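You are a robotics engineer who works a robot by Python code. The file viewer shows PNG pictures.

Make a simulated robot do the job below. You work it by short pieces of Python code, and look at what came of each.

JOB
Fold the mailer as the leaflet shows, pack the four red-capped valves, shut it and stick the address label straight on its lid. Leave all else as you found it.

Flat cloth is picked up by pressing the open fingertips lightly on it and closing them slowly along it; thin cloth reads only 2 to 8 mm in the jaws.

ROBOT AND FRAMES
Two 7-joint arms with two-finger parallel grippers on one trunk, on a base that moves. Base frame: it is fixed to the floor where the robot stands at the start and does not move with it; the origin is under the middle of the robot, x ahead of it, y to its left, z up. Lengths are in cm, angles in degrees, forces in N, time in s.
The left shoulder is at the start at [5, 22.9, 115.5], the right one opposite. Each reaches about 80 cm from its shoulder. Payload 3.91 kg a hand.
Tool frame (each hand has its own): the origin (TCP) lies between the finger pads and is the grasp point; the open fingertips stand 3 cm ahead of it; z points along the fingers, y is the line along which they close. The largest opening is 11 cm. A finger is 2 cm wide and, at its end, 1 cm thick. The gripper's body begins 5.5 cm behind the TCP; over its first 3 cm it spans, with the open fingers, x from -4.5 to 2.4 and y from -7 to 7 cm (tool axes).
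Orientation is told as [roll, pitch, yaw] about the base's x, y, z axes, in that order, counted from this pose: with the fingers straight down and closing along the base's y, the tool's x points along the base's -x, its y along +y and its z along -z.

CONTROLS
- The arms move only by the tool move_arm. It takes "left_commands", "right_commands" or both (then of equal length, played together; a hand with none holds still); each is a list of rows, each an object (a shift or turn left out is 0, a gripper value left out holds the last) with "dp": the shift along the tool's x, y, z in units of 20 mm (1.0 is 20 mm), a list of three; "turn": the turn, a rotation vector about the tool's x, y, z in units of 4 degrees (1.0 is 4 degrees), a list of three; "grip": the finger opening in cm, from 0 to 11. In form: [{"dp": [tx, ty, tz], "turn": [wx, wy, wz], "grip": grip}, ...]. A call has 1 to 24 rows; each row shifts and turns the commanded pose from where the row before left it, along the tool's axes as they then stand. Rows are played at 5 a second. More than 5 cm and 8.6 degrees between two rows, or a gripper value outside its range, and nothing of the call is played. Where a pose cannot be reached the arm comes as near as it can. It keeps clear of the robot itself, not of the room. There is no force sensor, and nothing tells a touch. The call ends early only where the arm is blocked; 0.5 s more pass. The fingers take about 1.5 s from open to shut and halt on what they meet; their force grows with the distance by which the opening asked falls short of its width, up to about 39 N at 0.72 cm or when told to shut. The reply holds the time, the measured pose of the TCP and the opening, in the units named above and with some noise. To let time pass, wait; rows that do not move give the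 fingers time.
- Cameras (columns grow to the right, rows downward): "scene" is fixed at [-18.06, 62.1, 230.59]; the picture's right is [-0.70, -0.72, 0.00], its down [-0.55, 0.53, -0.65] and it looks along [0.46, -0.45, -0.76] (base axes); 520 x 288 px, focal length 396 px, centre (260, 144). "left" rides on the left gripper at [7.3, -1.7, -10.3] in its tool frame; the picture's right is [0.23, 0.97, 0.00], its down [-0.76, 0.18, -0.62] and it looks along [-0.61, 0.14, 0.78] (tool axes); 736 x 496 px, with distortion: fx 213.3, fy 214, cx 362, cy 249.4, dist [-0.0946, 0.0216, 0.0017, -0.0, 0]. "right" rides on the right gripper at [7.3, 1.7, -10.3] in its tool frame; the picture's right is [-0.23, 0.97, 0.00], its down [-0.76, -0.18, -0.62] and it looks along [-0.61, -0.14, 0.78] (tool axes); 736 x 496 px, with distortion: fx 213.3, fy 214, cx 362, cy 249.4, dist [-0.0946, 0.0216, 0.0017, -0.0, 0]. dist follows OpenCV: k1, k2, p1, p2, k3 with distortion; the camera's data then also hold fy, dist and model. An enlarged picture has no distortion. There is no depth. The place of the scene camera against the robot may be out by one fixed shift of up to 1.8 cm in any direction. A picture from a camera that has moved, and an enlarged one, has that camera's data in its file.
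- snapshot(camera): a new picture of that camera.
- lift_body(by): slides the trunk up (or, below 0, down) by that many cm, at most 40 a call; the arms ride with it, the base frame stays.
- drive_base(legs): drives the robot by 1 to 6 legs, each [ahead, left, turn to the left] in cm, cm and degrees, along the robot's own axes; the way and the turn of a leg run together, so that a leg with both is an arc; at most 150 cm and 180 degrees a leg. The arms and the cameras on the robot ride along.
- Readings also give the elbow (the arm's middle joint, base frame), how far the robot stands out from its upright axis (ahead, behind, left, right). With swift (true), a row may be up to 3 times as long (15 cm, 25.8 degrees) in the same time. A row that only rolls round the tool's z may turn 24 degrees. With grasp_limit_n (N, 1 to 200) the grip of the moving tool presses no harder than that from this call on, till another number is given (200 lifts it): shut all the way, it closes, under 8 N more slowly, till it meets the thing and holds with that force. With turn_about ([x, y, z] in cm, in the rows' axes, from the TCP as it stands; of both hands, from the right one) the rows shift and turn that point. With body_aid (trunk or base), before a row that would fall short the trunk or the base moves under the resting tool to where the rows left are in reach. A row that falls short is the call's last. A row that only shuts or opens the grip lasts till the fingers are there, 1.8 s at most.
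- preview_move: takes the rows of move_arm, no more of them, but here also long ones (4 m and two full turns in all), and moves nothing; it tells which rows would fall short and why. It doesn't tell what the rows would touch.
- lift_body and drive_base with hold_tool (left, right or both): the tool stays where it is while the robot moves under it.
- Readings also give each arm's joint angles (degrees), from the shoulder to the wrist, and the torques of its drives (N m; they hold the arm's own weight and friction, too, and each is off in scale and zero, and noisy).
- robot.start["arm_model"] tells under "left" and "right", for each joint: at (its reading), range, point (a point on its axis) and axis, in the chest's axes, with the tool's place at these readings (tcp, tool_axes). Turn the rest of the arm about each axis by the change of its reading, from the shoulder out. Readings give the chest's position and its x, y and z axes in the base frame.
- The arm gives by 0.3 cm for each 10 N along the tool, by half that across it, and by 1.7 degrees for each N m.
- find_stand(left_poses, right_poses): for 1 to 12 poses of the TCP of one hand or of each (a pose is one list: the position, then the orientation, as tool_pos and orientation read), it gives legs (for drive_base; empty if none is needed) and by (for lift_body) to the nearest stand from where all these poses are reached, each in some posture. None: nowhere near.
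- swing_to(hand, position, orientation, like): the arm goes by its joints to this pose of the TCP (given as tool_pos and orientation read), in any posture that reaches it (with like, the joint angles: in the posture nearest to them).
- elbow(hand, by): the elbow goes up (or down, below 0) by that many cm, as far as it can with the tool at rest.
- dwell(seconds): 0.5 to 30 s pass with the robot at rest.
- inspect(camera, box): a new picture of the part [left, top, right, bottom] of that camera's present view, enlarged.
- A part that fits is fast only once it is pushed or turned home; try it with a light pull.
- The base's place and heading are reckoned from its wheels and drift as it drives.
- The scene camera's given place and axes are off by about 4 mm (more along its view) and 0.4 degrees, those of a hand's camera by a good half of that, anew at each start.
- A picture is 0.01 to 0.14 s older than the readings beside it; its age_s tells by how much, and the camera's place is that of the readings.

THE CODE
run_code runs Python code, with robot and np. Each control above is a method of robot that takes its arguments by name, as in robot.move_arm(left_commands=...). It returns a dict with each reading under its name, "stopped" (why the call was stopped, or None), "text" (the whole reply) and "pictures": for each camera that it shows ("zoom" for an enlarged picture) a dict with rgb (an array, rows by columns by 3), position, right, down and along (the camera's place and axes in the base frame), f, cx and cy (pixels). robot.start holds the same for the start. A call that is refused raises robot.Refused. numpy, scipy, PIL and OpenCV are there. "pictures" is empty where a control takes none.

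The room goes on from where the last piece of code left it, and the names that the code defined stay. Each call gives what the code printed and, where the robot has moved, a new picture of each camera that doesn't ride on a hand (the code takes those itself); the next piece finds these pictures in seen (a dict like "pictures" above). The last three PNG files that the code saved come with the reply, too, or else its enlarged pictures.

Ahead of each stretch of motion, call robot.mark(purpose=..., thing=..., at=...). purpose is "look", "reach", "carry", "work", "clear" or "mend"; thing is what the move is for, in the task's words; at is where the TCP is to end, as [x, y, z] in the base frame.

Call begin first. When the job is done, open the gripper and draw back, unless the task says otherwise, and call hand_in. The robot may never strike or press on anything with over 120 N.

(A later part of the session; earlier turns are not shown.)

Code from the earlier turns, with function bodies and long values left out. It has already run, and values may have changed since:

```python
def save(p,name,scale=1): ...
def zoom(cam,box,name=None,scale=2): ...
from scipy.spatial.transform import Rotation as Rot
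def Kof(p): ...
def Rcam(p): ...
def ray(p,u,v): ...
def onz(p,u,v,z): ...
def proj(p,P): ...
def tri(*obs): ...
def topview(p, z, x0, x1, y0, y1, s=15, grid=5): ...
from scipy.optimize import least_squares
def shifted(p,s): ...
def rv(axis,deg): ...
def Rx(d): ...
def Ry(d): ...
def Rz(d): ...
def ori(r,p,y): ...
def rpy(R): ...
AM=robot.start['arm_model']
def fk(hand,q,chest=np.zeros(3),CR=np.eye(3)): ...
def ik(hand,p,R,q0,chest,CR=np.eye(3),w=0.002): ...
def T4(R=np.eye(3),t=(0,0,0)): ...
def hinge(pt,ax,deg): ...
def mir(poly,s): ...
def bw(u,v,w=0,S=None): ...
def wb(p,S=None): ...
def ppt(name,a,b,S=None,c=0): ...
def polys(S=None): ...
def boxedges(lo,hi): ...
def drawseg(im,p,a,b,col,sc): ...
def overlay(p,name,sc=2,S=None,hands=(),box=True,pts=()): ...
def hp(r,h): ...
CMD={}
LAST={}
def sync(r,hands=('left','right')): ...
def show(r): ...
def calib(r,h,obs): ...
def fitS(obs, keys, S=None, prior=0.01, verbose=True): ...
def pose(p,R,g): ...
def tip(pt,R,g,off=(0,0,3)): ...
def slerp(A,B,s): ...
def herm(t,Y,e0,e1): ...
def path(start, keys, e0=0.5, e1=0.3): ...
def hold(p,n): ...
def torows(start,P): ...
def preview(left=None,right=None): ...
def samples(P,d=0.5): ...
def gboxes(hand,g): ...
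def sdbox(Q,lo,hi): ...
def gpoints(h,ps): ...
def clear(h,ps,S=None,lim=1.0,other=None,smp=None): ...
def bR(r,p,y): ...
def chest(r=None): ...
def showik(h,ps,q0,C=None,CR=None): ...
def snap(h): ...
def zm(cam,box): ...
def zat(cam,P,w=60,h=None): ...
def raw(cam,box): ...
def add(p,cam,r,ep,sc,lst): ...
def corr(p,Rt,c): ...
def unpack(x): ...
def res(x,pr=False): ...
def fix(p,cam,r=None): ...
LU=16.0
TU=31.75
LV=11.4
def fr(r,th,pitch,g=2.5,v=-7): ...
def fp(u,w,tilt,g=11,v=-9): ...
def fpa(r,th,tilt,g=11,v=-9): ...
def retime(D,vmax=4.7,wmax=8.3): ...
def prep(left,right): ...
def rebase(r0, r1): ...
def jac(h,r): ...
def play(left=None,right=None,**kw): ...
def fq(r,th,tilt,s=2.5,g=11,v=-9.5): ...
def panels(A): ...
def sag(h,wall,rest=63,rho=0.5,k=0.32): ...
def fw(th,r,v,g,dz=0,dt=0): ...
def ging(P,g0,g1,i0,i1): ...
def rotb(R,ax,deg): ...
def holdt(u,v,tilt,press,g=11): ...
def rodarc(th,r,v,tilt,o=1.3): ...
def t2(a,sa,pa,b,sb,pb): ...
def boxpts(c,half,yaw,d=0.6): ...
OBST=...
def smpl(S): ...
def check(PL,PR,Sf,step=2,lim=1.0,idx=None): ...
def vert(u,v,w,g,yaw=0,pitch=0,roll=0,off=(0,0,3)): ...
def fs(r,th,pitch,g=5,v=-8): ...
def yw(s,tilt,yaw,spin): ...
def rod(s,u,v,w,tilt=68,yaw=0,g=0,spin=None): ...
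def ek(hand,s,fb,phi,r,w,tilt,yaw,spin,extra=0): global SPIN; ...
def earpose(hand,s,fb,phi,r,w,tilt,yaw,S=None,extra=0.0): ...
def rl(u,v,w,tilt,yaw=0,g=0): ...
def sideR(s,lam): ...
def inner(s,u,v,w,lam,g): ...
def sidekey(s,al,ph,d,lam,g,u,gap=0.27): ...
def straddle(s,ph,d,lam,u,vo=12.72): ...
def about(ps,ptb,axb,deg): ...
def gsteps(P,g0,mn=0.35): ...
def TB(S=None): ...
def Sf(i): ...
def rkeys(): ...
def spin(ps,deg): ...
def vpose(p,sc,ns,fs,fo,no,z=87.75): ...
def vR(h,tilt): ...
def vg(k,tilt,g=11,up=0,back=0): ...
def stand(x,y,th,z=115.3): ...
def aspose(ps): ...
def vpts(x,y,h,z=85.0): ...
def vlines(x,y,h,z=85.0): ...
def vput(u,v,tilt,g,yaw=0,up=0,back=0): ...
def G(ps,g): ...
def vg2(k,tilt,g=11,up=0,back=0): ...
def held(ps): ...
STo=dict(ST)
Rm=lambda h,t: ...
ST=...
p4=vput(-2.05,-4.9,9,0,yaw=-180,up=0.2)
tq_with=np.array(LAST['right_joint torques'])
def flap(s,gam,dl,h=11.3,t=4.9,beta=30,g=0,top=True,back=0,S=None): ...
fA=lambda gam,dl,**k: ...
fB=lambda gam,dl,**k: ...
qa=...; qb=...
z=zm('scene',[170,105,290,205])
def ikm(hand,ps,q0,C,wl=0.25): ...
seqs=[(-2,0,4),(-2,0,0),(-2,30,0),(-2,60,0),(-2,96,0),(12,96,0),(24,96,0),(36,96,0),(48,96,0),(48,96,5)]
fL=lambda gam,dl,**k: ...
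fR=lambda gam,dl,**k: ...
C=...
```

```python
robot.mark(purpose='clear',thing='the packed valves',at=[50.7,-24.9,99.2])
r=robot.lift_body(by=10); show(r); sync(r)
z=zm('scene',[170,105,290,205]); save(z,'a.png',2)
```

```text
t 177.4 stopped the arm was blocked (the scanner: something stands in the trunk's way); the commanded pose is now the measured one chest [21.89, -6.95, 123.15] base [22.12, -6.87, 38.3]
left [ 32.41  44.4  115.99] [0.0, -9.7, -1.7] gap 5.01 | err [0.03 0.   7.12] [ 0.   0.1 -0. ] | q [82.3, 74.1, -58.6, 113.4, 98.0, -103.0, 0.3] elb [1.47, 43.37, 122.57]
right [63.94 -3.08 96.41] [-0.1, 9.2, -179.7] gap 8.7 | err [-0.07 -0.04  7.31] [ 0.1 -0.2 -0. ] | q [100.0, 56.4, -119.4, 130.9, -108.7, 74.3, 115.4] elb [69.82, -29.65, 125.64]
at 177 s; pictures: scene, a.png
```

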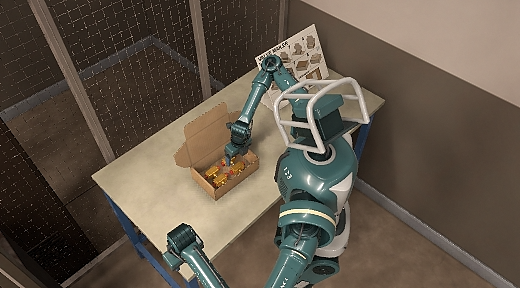

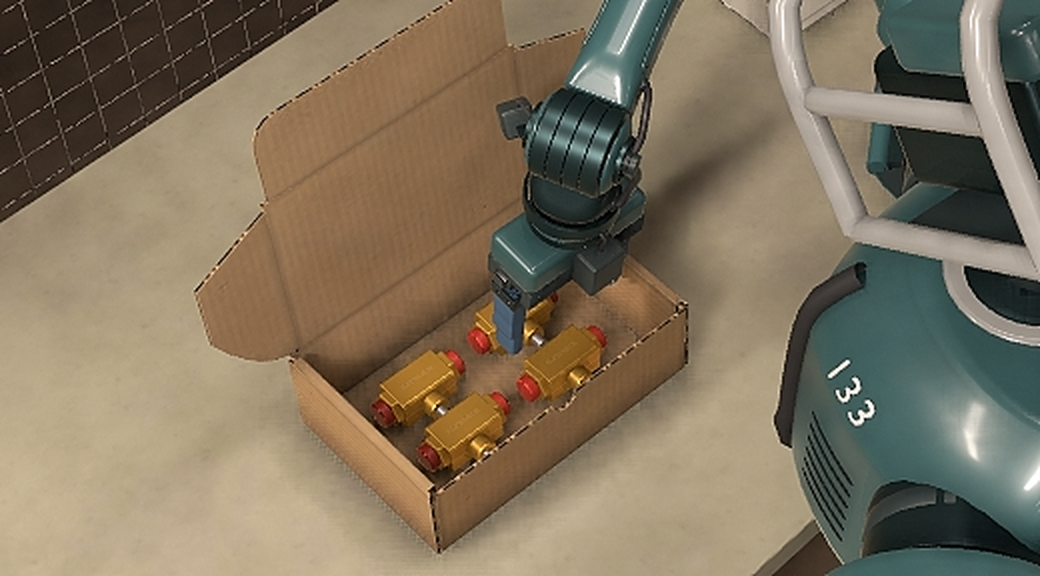

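```python
up=pose(CMD['right'][0]+[-0.5,-0.5,7],Rz(15)@CMD['right'][1],5)
r=play(None,path(CMD['right'],[(up,3)]))
r=robot.drive_base(legs=[[-4.7,6.9,-37.3]]); show(r); sync(r); print(r['text'][:120])
ST=dict(STo)
z=zm('scene',[150,80,330,230]); overlay(z,'a.png',2,hands=[hp(LAST,'right'),hp(LAST,'left')])
pr=snap('right'); overlay(pr,'b.png',1.5); pl=snap('left'); overlay(pl,'c.png',1.5)
```

```text
t 178.4 stopped None chest [21.89, -6.96, 123.14] base [22.12, -6.87, 38.3]
left [ 32.38  44.35 116.21] [0.0, -9.8, -1.7] gap 5.01 | err [-0.03 -0.05  0.22] [-0.  -0.1  0. ] | q [82.4, 74.0, -58.5, 113.3, 98.1, -103.1, 0.3] elb [1.55, 43.7, 123.1]
right [ 63.54  -3.54 103.49] [-0.1, 9.2, -164.5] gap 5.01 | err [0.1  0.04 0.08] [-0.   0.   0.2] | q [109.1, 61.8, -113.3, 135.6, -97.6, 80.0, 96.3] elb [68.79, -32.67, 127.68]
t 180.8 stopped None chest [15.51, -2.02, 123.13] base [15.58, -1.85, 0.2]
left [ 55.35  31.79 116.08] [-0.1, -9.8, -40.0] gap 5.01 | err [ 22.94 -12.61   0.09] [ -0.1  -0.1 -38.3] | q [82.4, 74.0, -58.5, 113.3, 98.1, -103.1, 0.3] elb [30.69, 50.33, 123.22]
right [ 50.06 -25.19 103.45] [-0.2, 9.3, 157.0] gap 5.01 | err [-13.38 -21.61   0.04] [  0.1  -0.1 -38.3] | q [109.0, 61.7, -113.3, 135.5, -97.6, 80.0, 96.5] elb [36.19, -51.32, 127.9]
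t: 180.8
left_tool_pos: [55.35, 31.79, 116.08]
left_orientation: [-0.1, -9.8, -40.0]
left_finger_gap: 5.01
left_joint an
at 181 s; pictures: scene, a.png, b.png, c.png
```

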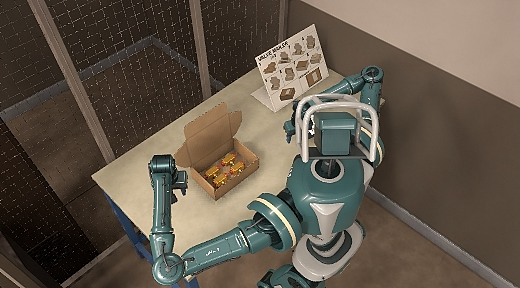

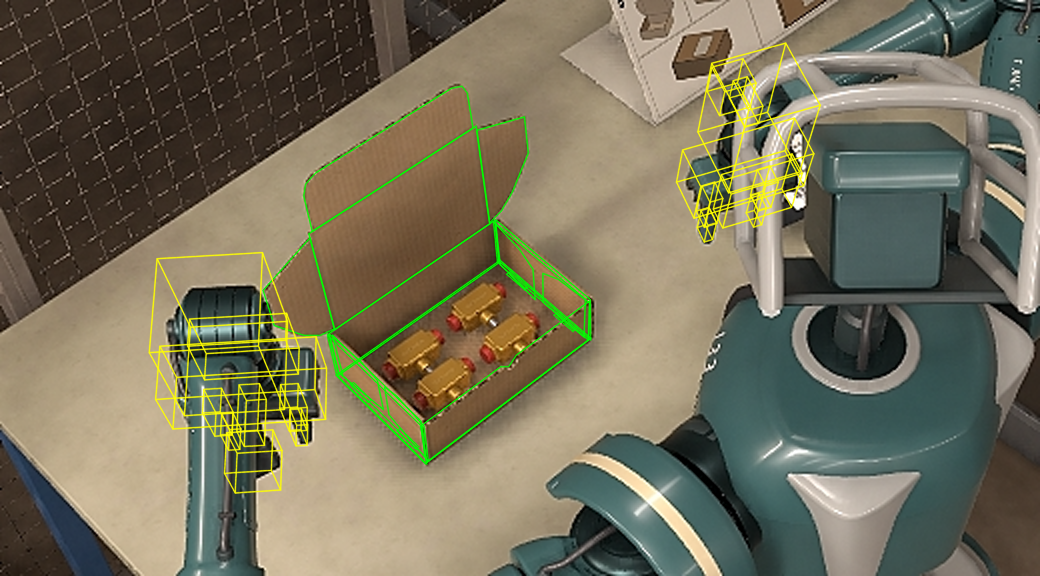

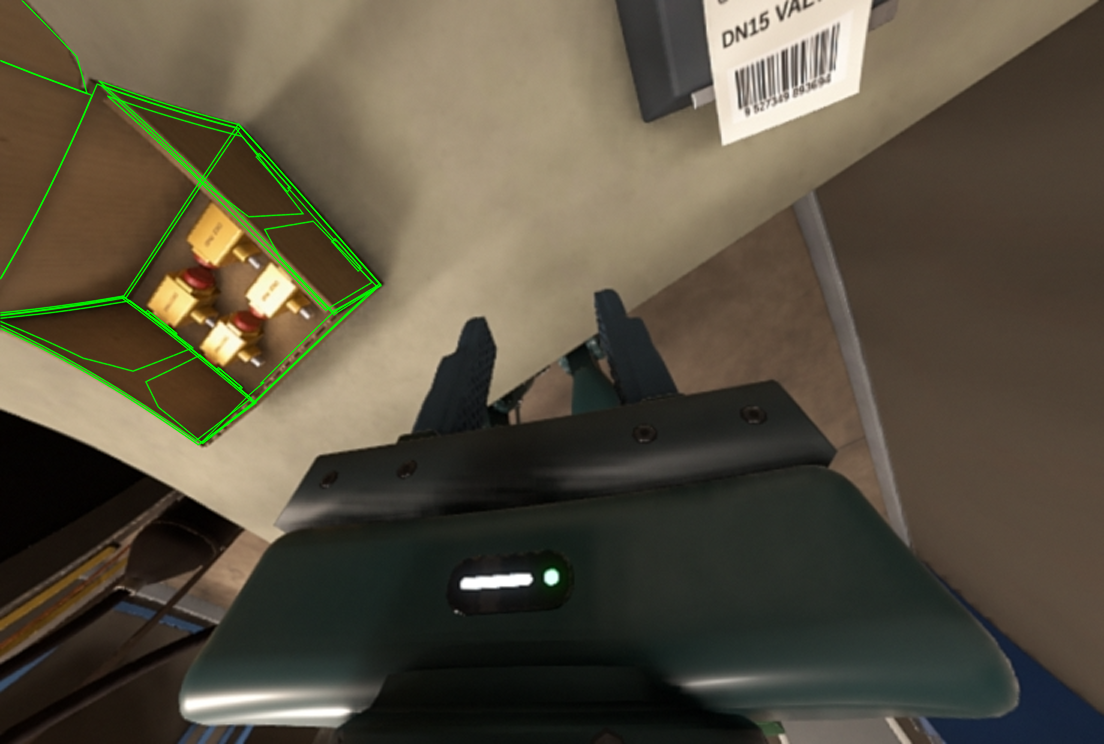

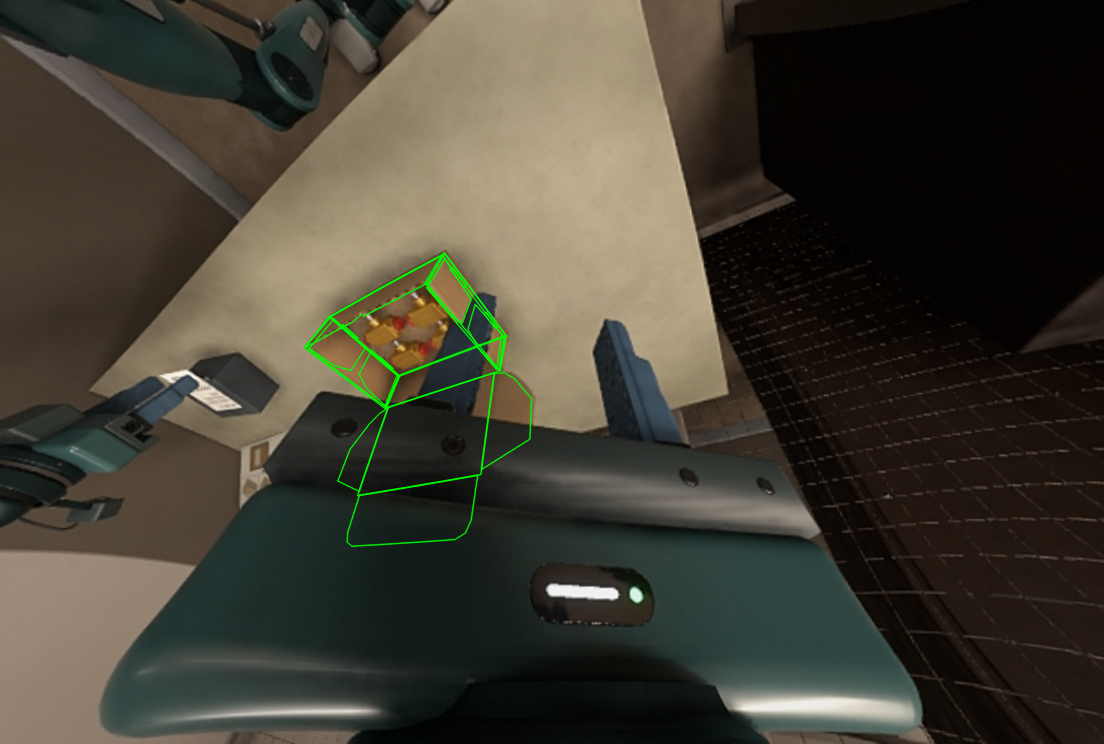

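```python
zlabR=zm('right',[400,0,620,120]); zlabL=zm('left',[90,220,200,290]); save(zlabR,'a.png',1.5); save(zlabL,'b.png',1.5)
for k in ('P1','P2','P3'): OBST.pop(k,None)
OBST['valves']=np.vstack([vpts(*bw(u,v)[:2],ST['yaw'],85.28) for u in (3.8,-2) for v in (4.9,-4.9)])
fR=lambda gam,dl,**k:flap(-1,gam,dl,**{**dict(beta=6,top=True),**k})
G0=ST['lid']
aL=fL(G0,3,back=4.5,g=4); aR=fR(G0,0,back=4.5,g=4)
l0=CMD['left']; r0=CMD['right']
PL=path(l0,[(aL,14)]); PR=path(r0,[(pose([65,-22.5,111.5],slerp(r0[1],aR[1],0.6),4),8),(aR,6)])
check(PL,PR,ST,step=1,lim=2.5); preview(PL,PR); print(ST)
```

```text
preview(15): every row is in reach
{'x': 66.6, 'y': 1.1, 'z': 85.28, 'yaw': -1.0, 'front': 88, 'back': 89, 'lid': -2.56, 'dustL': 3, 'feR': 92.03, 'beR': 94.64, 'feL': 94.08, 'beL': 94.21, 'sideL': 90, 'rollL': 180, 'sideR': 90, 'rollR': 180}
at 181 s; pictures: scene, a.png, b.png
```

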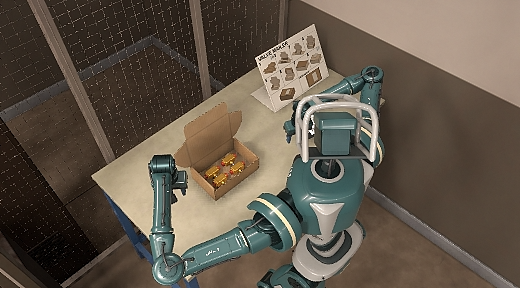

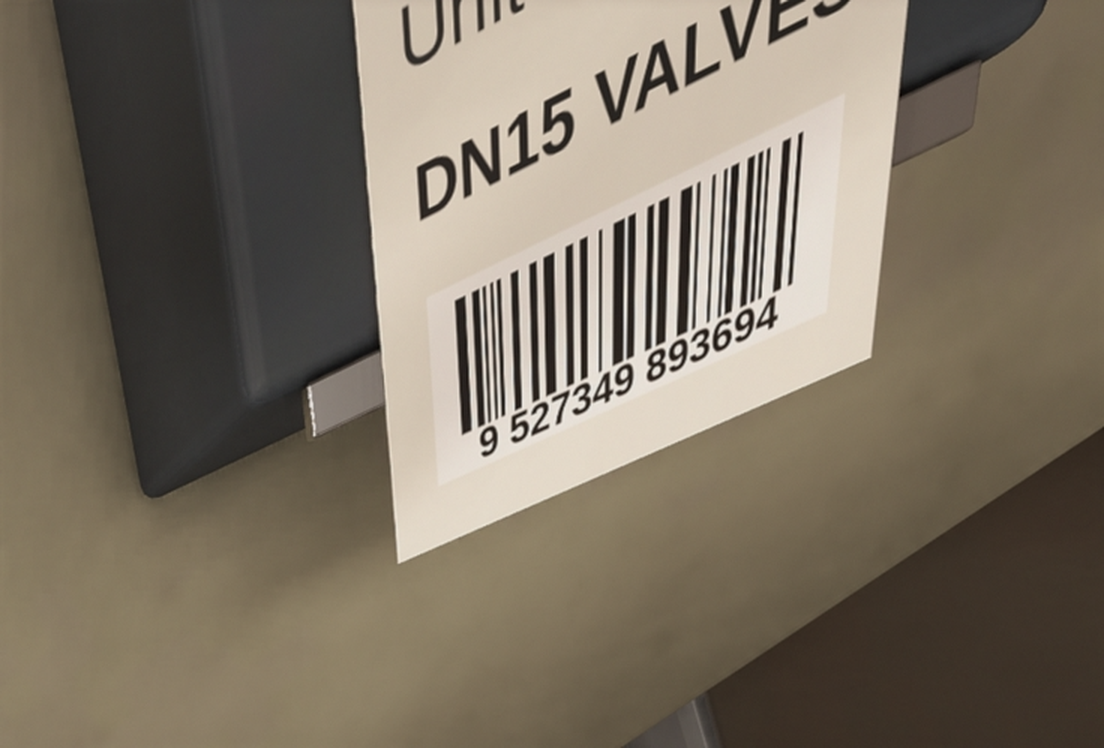

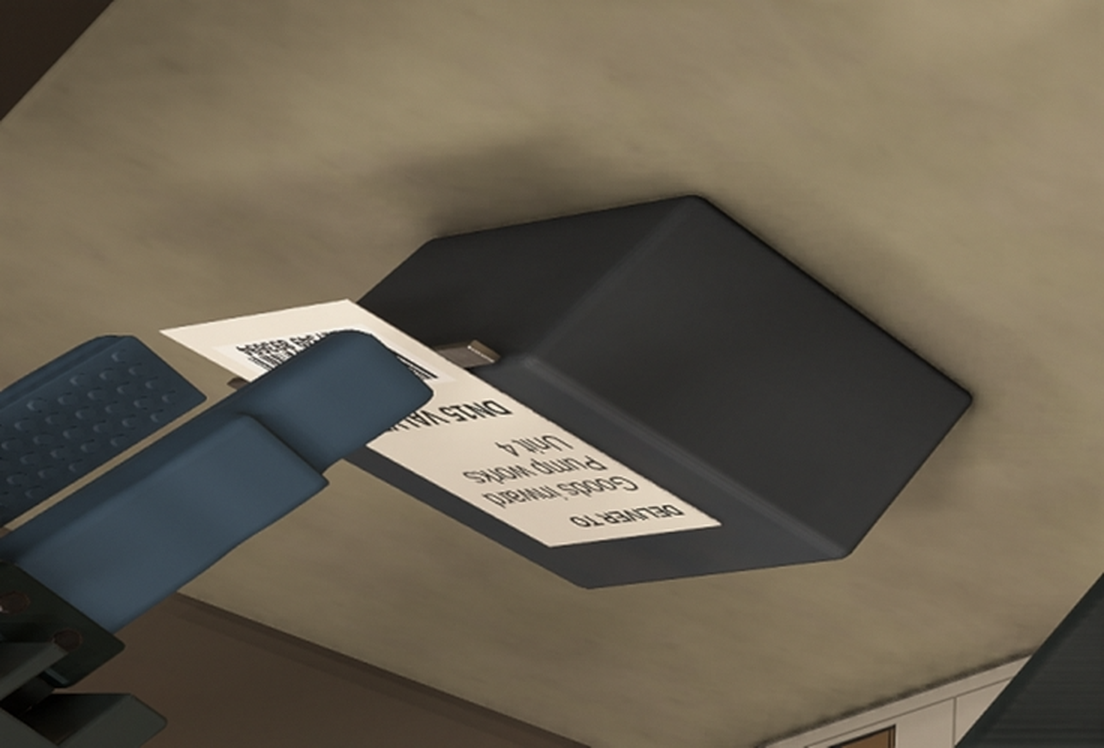

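```python
robot.mark(purpose='reach',thing="the lid's two dust flaps",at=[float(x) for x in fR(G0,0)[0]])
r=play(PL,PR)
pr=snap('right'); overlay(pr,'b.png',1.5); pl=snap('left'); overlay(pl,'c.png',1.5)
z=zm('scene',[160,85,300,205]); overlay(z,'a.png',2,hands=[hp(LAST,'right'),hp(LAST,'left')])
```

```text
t 184.3 stopped None chest [15.44, -2.03, 123.4] base [15.57, -1.84, 0.1]
left [ 75.75  21.86 110.26] [-4.3, -37.8, -85.5] gap 3.97 | err [0.06 0.02 0.05] [-0.1 -0.2 -0.1] | q [78.6, 33.4, -56.7, 48.9, 102.4, -96.1, -70.8] elb [46.98, 36.68, 119.24]
right [ 75.57 -15.96 111.45] [-3.9, 5.9, -91.2] gap 3.99 | err [-0.05  0.18 -0.28] [-0.1  0.3  0.2] | q [99.7, 16.8, -96.6, 48.6, -73.4, 93.4, -56.9] elb [50.5, -32.18, 128.27]
at 184 s; pictures: scene, b.png, c.png, a.png
```

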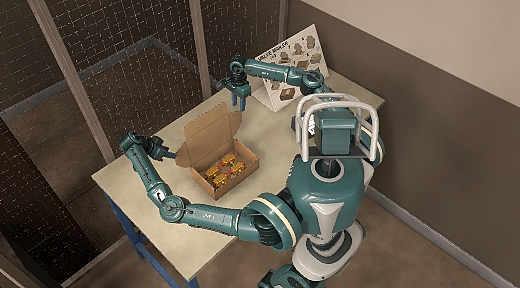

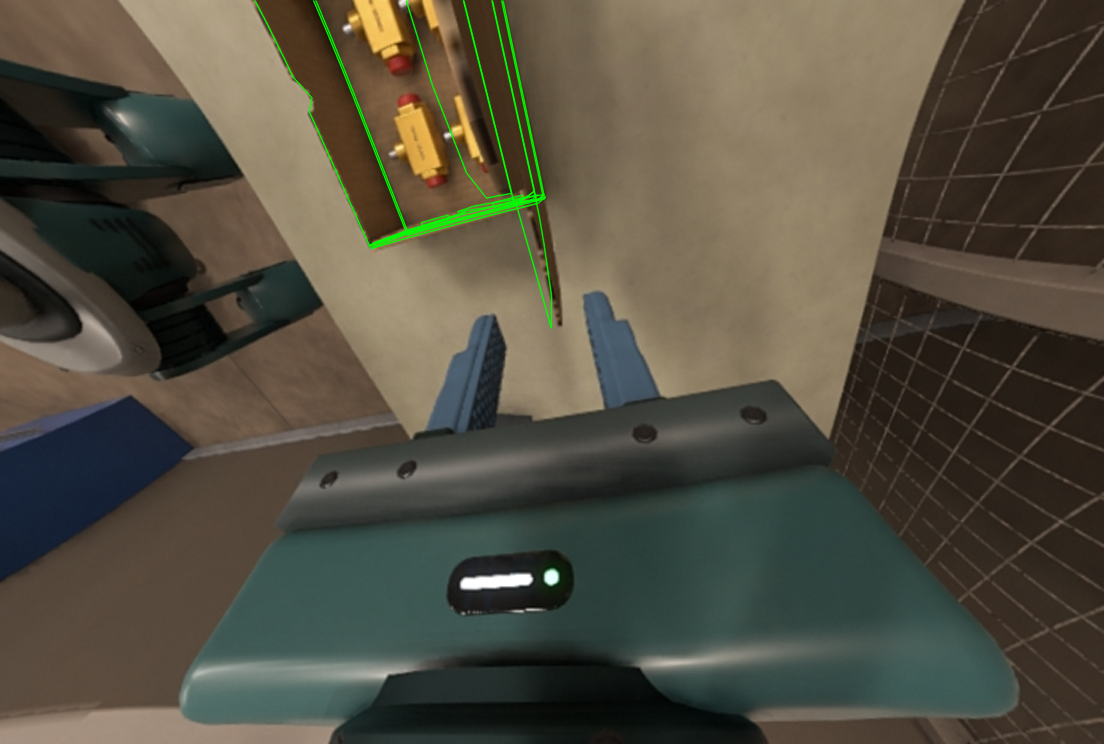

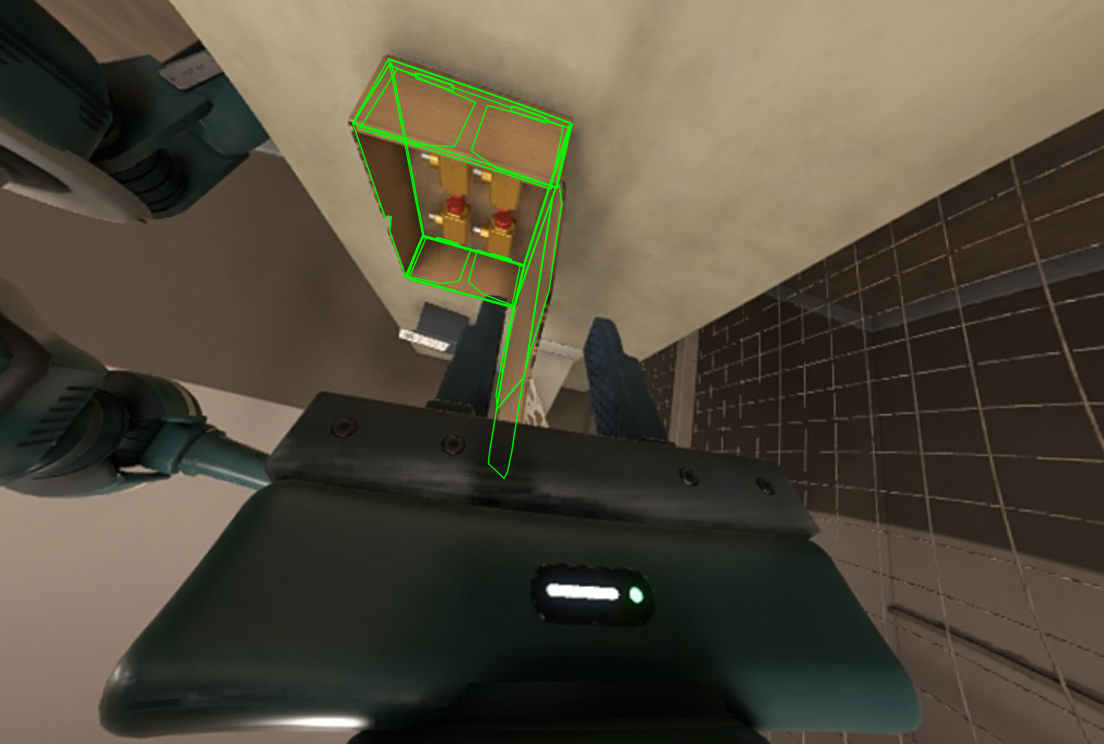

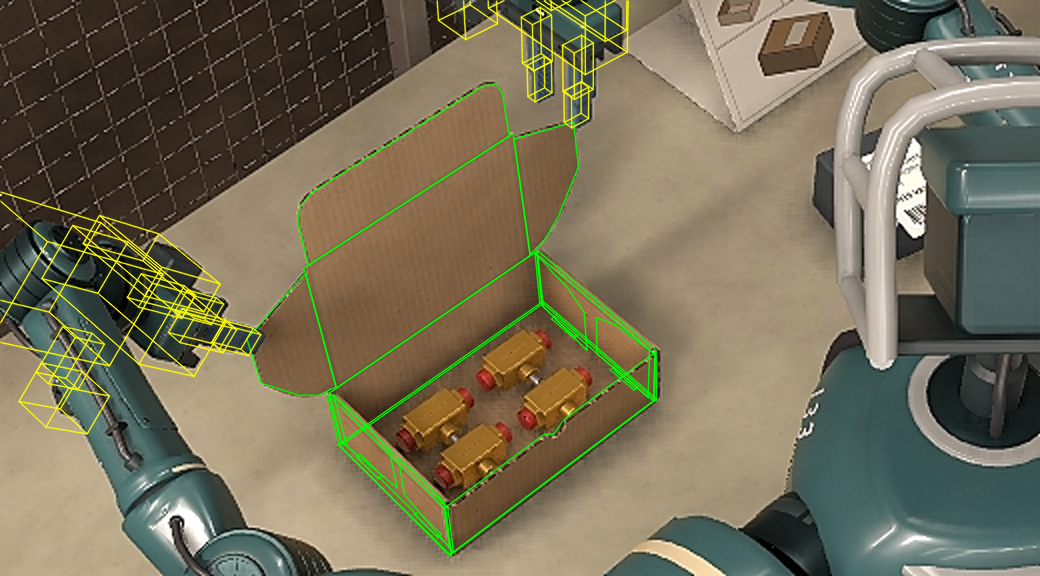

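```python
ST.update(lid=-3.7,dustL=2.5,dustR=0); G0=-3.7
gl=fL(G0,2.5,g=4); gr=fR(G0,0,g=4)
PL=path(CMD['left'],[(gl,3)])+[gl]; PR=path(CMD['right'],[(gr,3)])+[gr]
play(PL,PR); r=play([G(gl,0)],[G(gr,0)])
def ease(n,e=0.35):
    t=np.arange(1,n+1)/n; return t*(1-e)+e*(3*t*t-2*t**3)
ss=ease(14,0.3)
PL=[fL(G0+2*s,2.5+94.5*s) for s in ss]; PR=[fR(G0+2*s,97*s) for s in ss]
r_=preview(PL,PR)
if 'every row' in r_['text'] and max(LAST['left_finger_gap'],LAST['right_finger_gap'])<0.5 and min(LAST['left_finger_gap'],LAST['right_finger_gap'])>0.1:
    robot.mark(purpose='work',thing="the lid's two dust flaps",at=[float(x) for x in PR[-1][0]])
    r=play(PL,PR); ST.update(lid=G0+2,dustL=97,dustR=97)
pr=snap('right'); overlay(pr,'b.png',1.5); pl=snap('left'); overlay(pl,'c.png',1.5)
z=zm('scene',[160,85,300,205]); overlay(z,'a.png',2)
```

```text
t 185.4 stopped None chest [15.45, -2.04, 123.4] base [15.57, -1.84, 0.1]
left [ 75.88  19.06 106.7 ] [-6.2, -37.6, -84.8] gap 3.97 | err [-0.02 -0.02  0.05] [ 0.   0.2 -0.1] | q [75.5, 30.1, -57.2, 47.8, 101.1, -93.3, -70.9] elb [47.34, 34.97, 117.64]
right [ 75.58 -15.53 107.23] [-4.6, 5.9, -91.5] gap 3.99 | err [-0.06  0.14 -0.01] [-0.1 -0.1 -0. ] | q [95.6, 16.7, -97.4, 49.3, -74.7, 89.6, -56.5] elb [50.47, -32.01, 126.35]
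t 186.3 stopped None chest [15.46, -2.04, 123.4] base [15.57, -1.84, 0.2]
left [ 75.84  19.06 106.7 ] [-5.9, -37.6, -85.2] gap 0.19 | err [-0.06 -0.02  0.05] [ 0.  -0.  -0.3] | q [75.5, 30.2, -57.2, 48.0, 101.2, -93.4, -71.1] elb [47.6, 34.86, 117.59]
right [ 75.8  -15.54 107.12] [-4.7, 6.1, -91.7] gap 0.2 | err [ 0.16  0.13 -0.12] [ 0.1 -0.  -0.2] | q [95.4, 16.5, -97.3, 48.7, -74.5, 89.6, -56.7] elb [50.76, -31.91, 126.29]
preview(14): every row is in reach
t 189.5 stopped None chest [15.47, -1.98, 123.13] base [15.57, -1.84, 0.2]
left [ 69.14  11.78 106.98] [0.2, -35.6, 6.5] gap 0.19 | err [0.1  0.27 0.02] [-0.1 -0.3  0.6] | q [72.9, 34.8, -70.2, 107.8, 44.9, -93.0, 70.7] elb [46.05, 37.07, 115.8]
right [ 70.17  -9.58 107.33] [0.4, 3.3, 171.7] gap 0.2 | err [-0.05  0.02 -0.18] [-0.1  0.  -0.3] | q [105.4, 16.8, -109.0, 73.9, -74.8, 79.4, 62.0] elb [49.68, -32.08, 130.88]
at 189 s; pictures: scene, b.png, c.png, a.png
```

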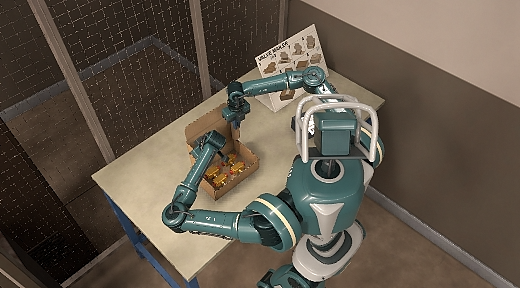

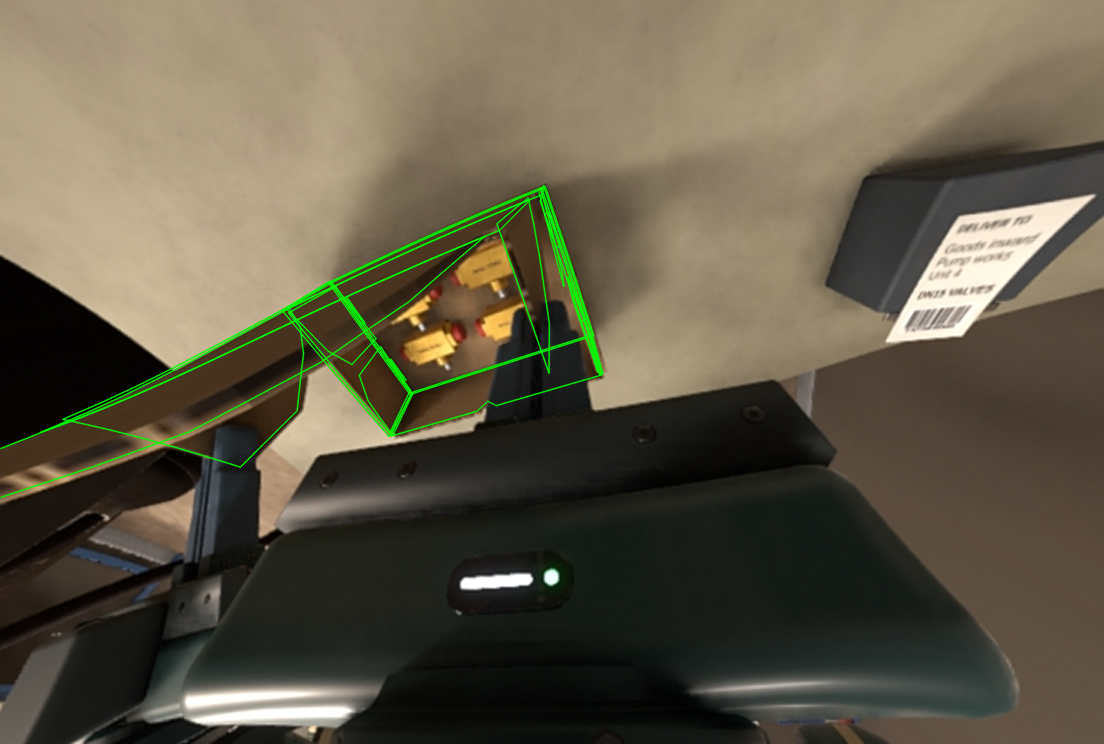

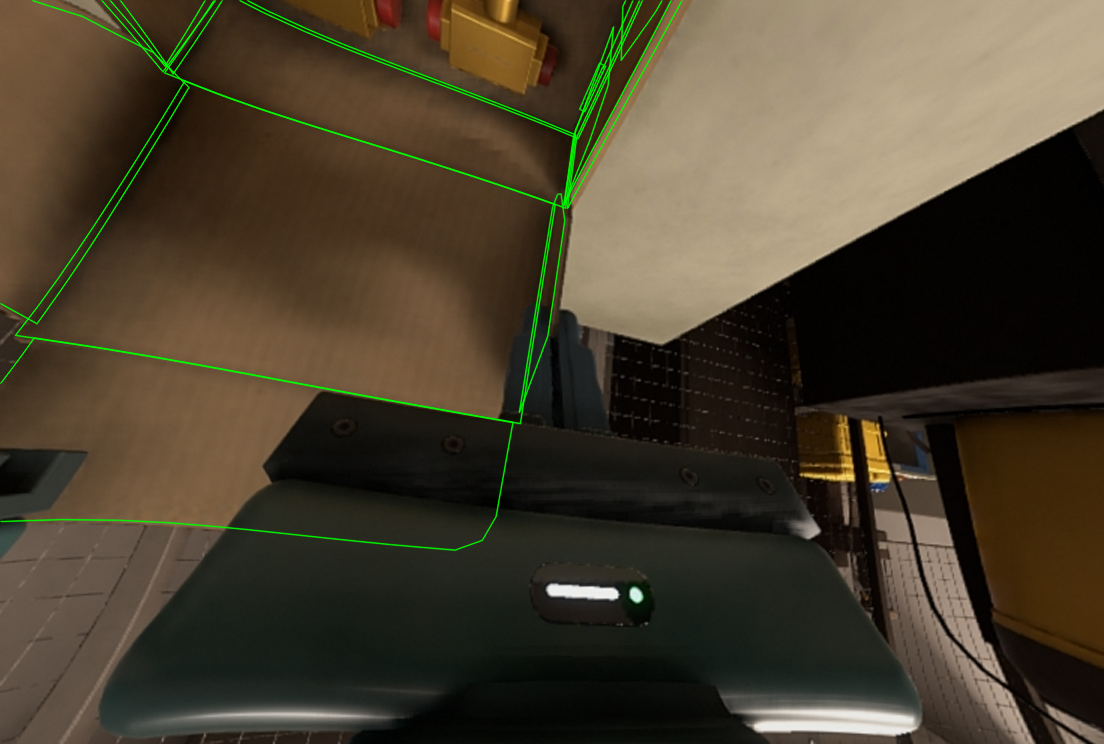

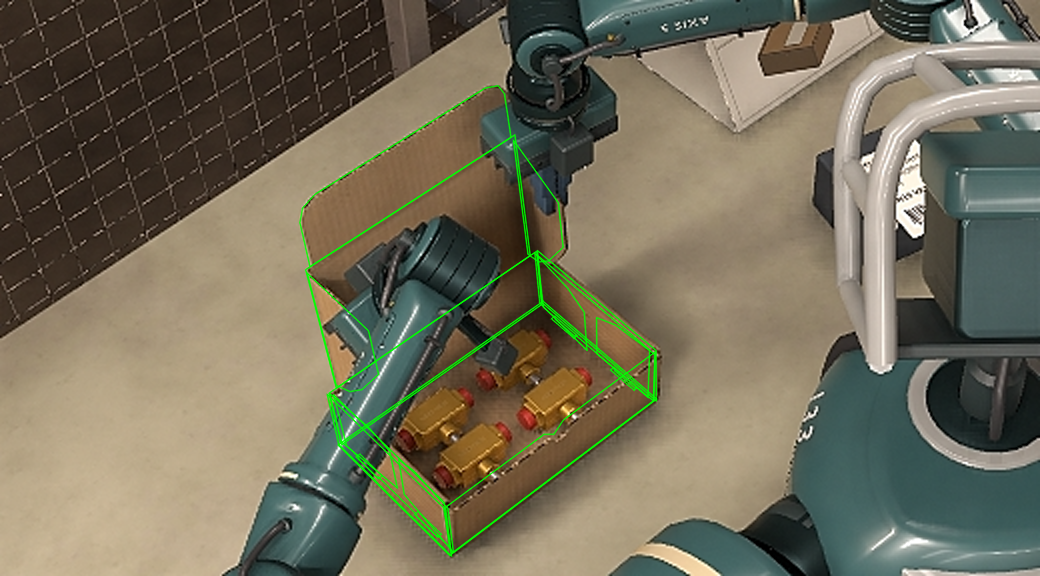

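```python
ss=ease(8,0.4); GA=48
PL=[fL(-1.7+(GA+1.7)*s,97-1.5*s) for s in ss]; PR=[fR(-1.7+(GA+1.7)*s,97-1.5*s) for s in ss]
r_=preview(PL,PR)
if 'every row' in r_['text']:
    robot.mark(purpose='work',thing="the mailer's lid and dust flaps",at=[float(x) for x in PR[-1][0]])
    r=play(PL,PR); ST.update(lid=GA,dustL=95.5,dustR=95.5)
pr=snap('right'); overlay(pr,'b.png',1.5); pl=snap('left'); overlay(pl,'c.png',1.5)
z=zm('scene',[170,110,290,210]); overlay(z,'a.png',2)
```

```text
preview(8): every row is in reach
t 191.4 stopped None chest [15.26, -2.06, 123.13] base [15.58, -1.84, 0.1]
left [60.33 12.06 97.73] [-47.6, -83.9, 50.3] gap 0.19 | err [-0.18  0.23  0.31] [-0.4 -1.   0.2] | q [47.7, 41.8, -97.2, 121.3, -42.3, -88.3, 105.9] elb [38.58, 40.0, 106.55]
right [60.79 -9.64 98.9 ] [-7.0, 53.6, 169.4] gap 0.19 | err [ 0.07 -0.07 -0.05] [ 0.  -0.9 -0.3] | q [102.2, 17.3, -129.9, 123.7, -152.0, 81.4, 134.3] elb [50.32, -32.47, 128.44]
at 191 s; pictures: scene, b.png, c.png, a.png
```

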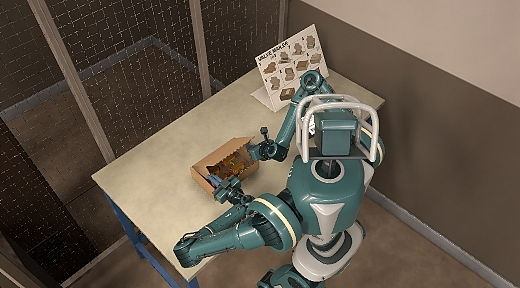

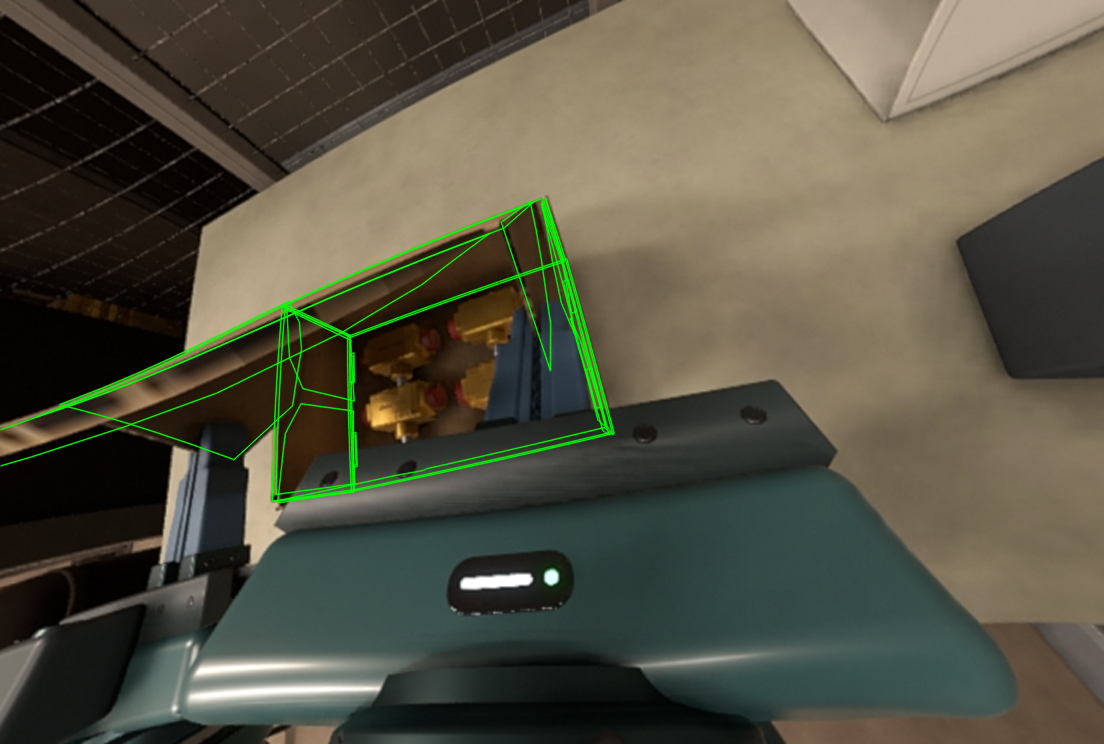

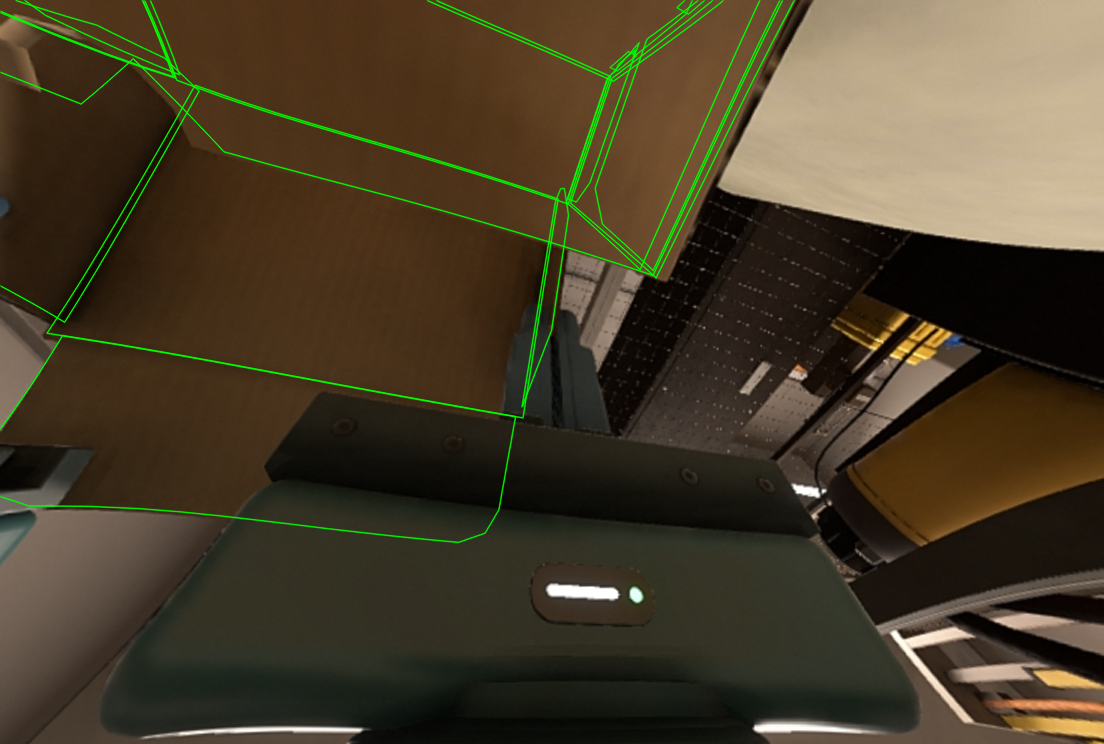

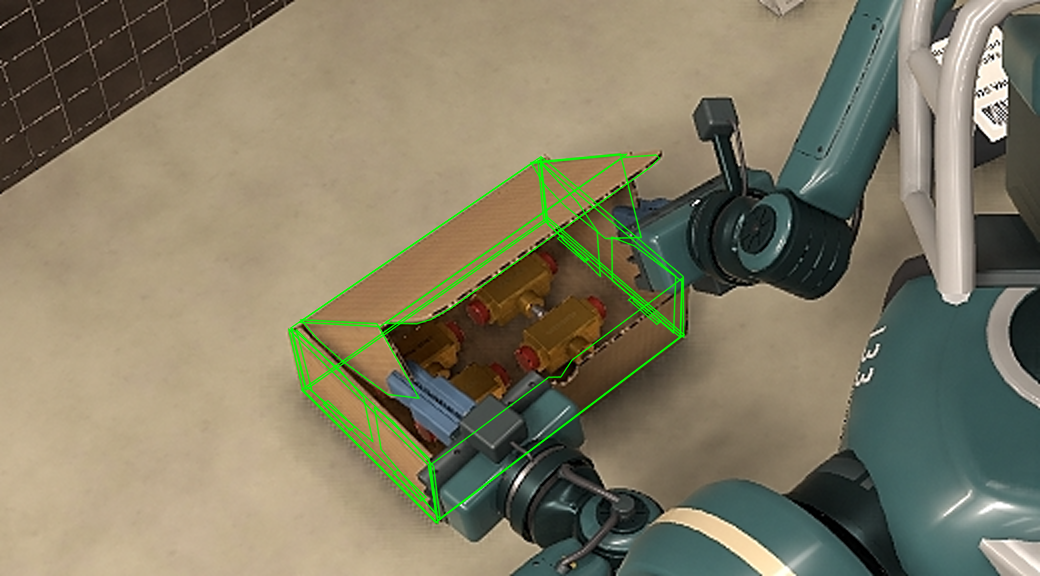

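```python
ST.update(lid=47.3,dustR=89,dustL=95,x=66.5)
VG=-2.0
def guide(gam,tk,tc=5.6,tl=5.6,lift=0,liftt=0,S=None,off=0.15):
    Q=dict(S or ST); Q['lid']=gam; Q['tuck']=tk
    A=ppt('tuck',TU+tc,VG,Q,c=-(off+liftt)); B=ppt('lid',TU-tl,VG,Q,c=-(off+lift))
    y=B-A; g=np.linalg.norm(y); y/=g; x=Rz(Q['yaw'])[:,1]; z=np.cross(x,y)
    return tip((A+B)/2,np.c_[x,y,z],g)
def push(gam,tk,g,tilt=0,tc=5.6,lift=0):
    Q=dict(ST); Q['lid']=gam; Q['tuck']=tk; c=ppt('tuck',TU+tc,VG,Q); n=ppt('tuck',TU+tc,VG,Q,c=-1)-c
    R=Rz(ST['yaw'])@Ry(-tilt)@ori(0,0,-90); E=samples({'a':polys(Q)['tuck']},0.2)['a']; B=gboxes('right',g)
    for o in np.arange(3,-0.5,-0.02):
        ps=tip(c+o*n,R,g,off=(0,-g/2-0.5*np.clip((60-tk)/40,0,1),3))
        if sdbox((E-ps[0])@ps[1],*B['f-']).min()<0.15+lift: return ps
print(wb(ppt('tuck',TU+5,0,dict(ST,tuck=0),c=-1))-wb(ppt('tuck',TU+5,0,dict(ST,tuck=0))))
for tk in (78,90,103): p=guide(47.3,tk); print(tk,p[0].round(1),rpy(p[1]).round(0),round(p[2],2))
g78=guide(47.3,78,lift=0.15); GG=round(g78[2],2)
K1=[push(47.3,0,GG,lift=1.5),push(47.3,0,GG),push(47.3,20,GG),push(47.3,40,GG),push(47.3,60,GG),g78]
r0=CMD['right']; o1=G(r0,2.6); o2=pose(r0[0]-r0[1][:,2]*3.6,r0[1],2.6)
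o3=pose(o2[0]+[0,-7.5,1.5],slerp(r0[1],K1[0][1],0.12),2.6)
o4=pose([57,-17,109],slerp(r0[1],K1[0][1],0.55),GG); o5=pose([60,-9,114],slerp(r0[1],K1[0][1],0.87),GG)
PR=[o1]+path(o1,[(o2,2),(o3,3),(o4,5),(o5,4),(K1[0],3)])
check(None,PR,ST,step=1,lim=2.0)
for p,tk in zip(K1,(0,0,20,40,60,78)): print(tk,p[0].round(1),clear('right',p,S=dict(ST,tuck=tk),lim=1.5,other=CMD['left']),'| L',clear('left',CMD['left'],S=dict(ST,tuck=tk),lim=1.5))
preview(None,PR)
```

```text
[ 6.90882411e-01 -2.22044605e-16  7.22967146e-01]
78 [ 63.3  -0.8 103.4] [ -5.   0. -91.] 8.73
90 [ 63.4  -0.8 102.9] [  1.  -0. -91.] 7.95
103 [ 63.6  -0.8 102.5] [  8.   0. -91.] 7.0
0 L dustL[f+:-0.0 f-:0.0 F+:1.2] | R dustR[f+:0.6 F+:1.5 f-:1.7]
1 L dustL[f+:-0.0 f-:0.0 F+:1.2] | R dustR[f+:0.6 f-:1.8]
2 L dustL[f+:-0.0 f-:0.0 F+:1.2] | R dustR[f+:1.5]
3 L dustL[f+:-0.0 f-:0.0 F+:1.2] | R dustR[f-:1.5]
4 L dustL[f+:-0.0 f-:0.0 F+:1.2] | R 
5 L dustL[f+:-0.0 f-:0.0 F+:1.2] | R 
6 L dustL[f+:-0.0 f-:0.0 F+:1.2] | R 
7 L dustL[f+:-0.0 f-:0.0 F+:1.2] | R 
8 L dustL[f+:-0.0 f-:0.0 F+:1.2] | R 
9 L dustL[f+:-0.0 f-:0.0 F+:1.2] | R 
10 L dustL[f+:-0.0 f-:0.0 F+:1.2] | R 
11 L dustL[f+:-0.0 f-:0.0 F+:1.2] | R 
12 L dustL[f+:-0.0 f-:0.0 F+:1.2] | R 
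13 L dustL[f+:-0.0 f-:0.0 F+:1.2] | R 
14 L dustL[f+:-0.0 f-:0.0 F+:1.2] | R 
15 L dustL[f+:-0.0 f-:0.0 F+:1.2] | R tuck[f-:1.6]
16 L dustL[f+:-0.0 f-:0.0 F+:1.2] | R tuck[f-:1.0]
17 L dustL[f+:-0.0 f-:0.0 F+:1.2] | R tuck[f-:1.6]
0 [ 65.5  -0.9 112.1]  | L dustL[f+:-0.0 f-:0.0 F+:1.2]
0 [ 64.5  -0.9 111. ] tuck[f-:0.1] | L dustL[f+:-0.0 f-:0.0 F+:1.2]
20 [ 63.2  -0.8 109.3] tuck[f-:0.1] | L dustL[f+:-0.0 f-:0.0 F+:1.2]
40 [ 62.4  -0.8 107.3] tuck[f-:0.1] | L dustL[f+:-0.0 f-:0.0 F+:1.2]
60 [ 62.4  -0.8 105.3] lid[f+:1.4] tuck[f-:0.1] | L tuck[ctl:1.2 body:1.5] dustL[f+:-0.0 f-:0.0 F+:1.2]
78 [ 63.3  -0.8 103.4] lid[f+:0.3] tuck[f-:0.2] | L tuck[F-:0.9 F+:1.4] dustL[f+:-0.0 f-:0.0 F+:1.2]
preview(19): every row is in reach
at 191 s; pictures: scene
```

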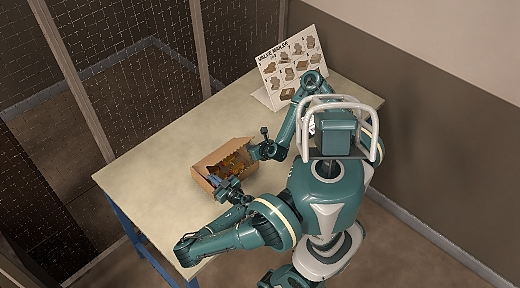

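```python
o4=pose([57.5,-17,109.5],slerp(r0[1],K1[0][1],0.55),GG); o5=pose([62.5,-9.5,114],slerp(r0[1],K1[0][1],0.87),GG)
PR=[o1]+path(o1,[(o2,2),(o3,3),(o4,5),(o5,4),(K1[0],3)])
for i,p in enumerate(PR[3:]):
    c=clear('right',p,S=ST,lim=2,other=CMD['left'])
    if c: print(i+3,c)
robot.mark(purpose='reach',thing="the lid's tuck flap",at=[float(x) for x in K1[1][0]])
r=play(None,PR)
pr=snap('right'); overlay(pr,'b.png',1.5); pl=snap('left'); overlay(pl,'c.png',1.5)
z=zm('scene',[170,110,290,210]); overlay(z,'a.png',2)
```

```text
3 dustR[f-:1.5]
13 tuck[f-:2.0]
14 tuck[f-:1.9]
15 tuck[f-:1.6]
16 tuck[f-:1.5]
17 tuck[f-:1.6]
t 196.2 stopped None chest [15.28, -1.91, 123.28] base [15.57, -1.84, 0.1]
left [60.57 11.98 97.85] [-47.2, -83.9, 50.1] gap 0.19 | err [0.06 0.15 0.43] [-0.4 -1.   0.4] | q [47.7, 41.7, -97.2, 121.0, -42.3, -88.2, 106.1] elb [38.63, 39.93, 106.79]
right [ 65.34  -0.68 112.  ] [-0.2, -0.1, -91.0] gap 8.86 | err [-0.17  0.2  -0.09] [-0.1  0.2 -0. ] | q [112.7, 5.1, -110.1, 72.0, -62.5, 81.4, -28.3] elb [49.44, -25.93, 134.51]
at 196 s; pictures: scene, b.png, c.png, a.png
```

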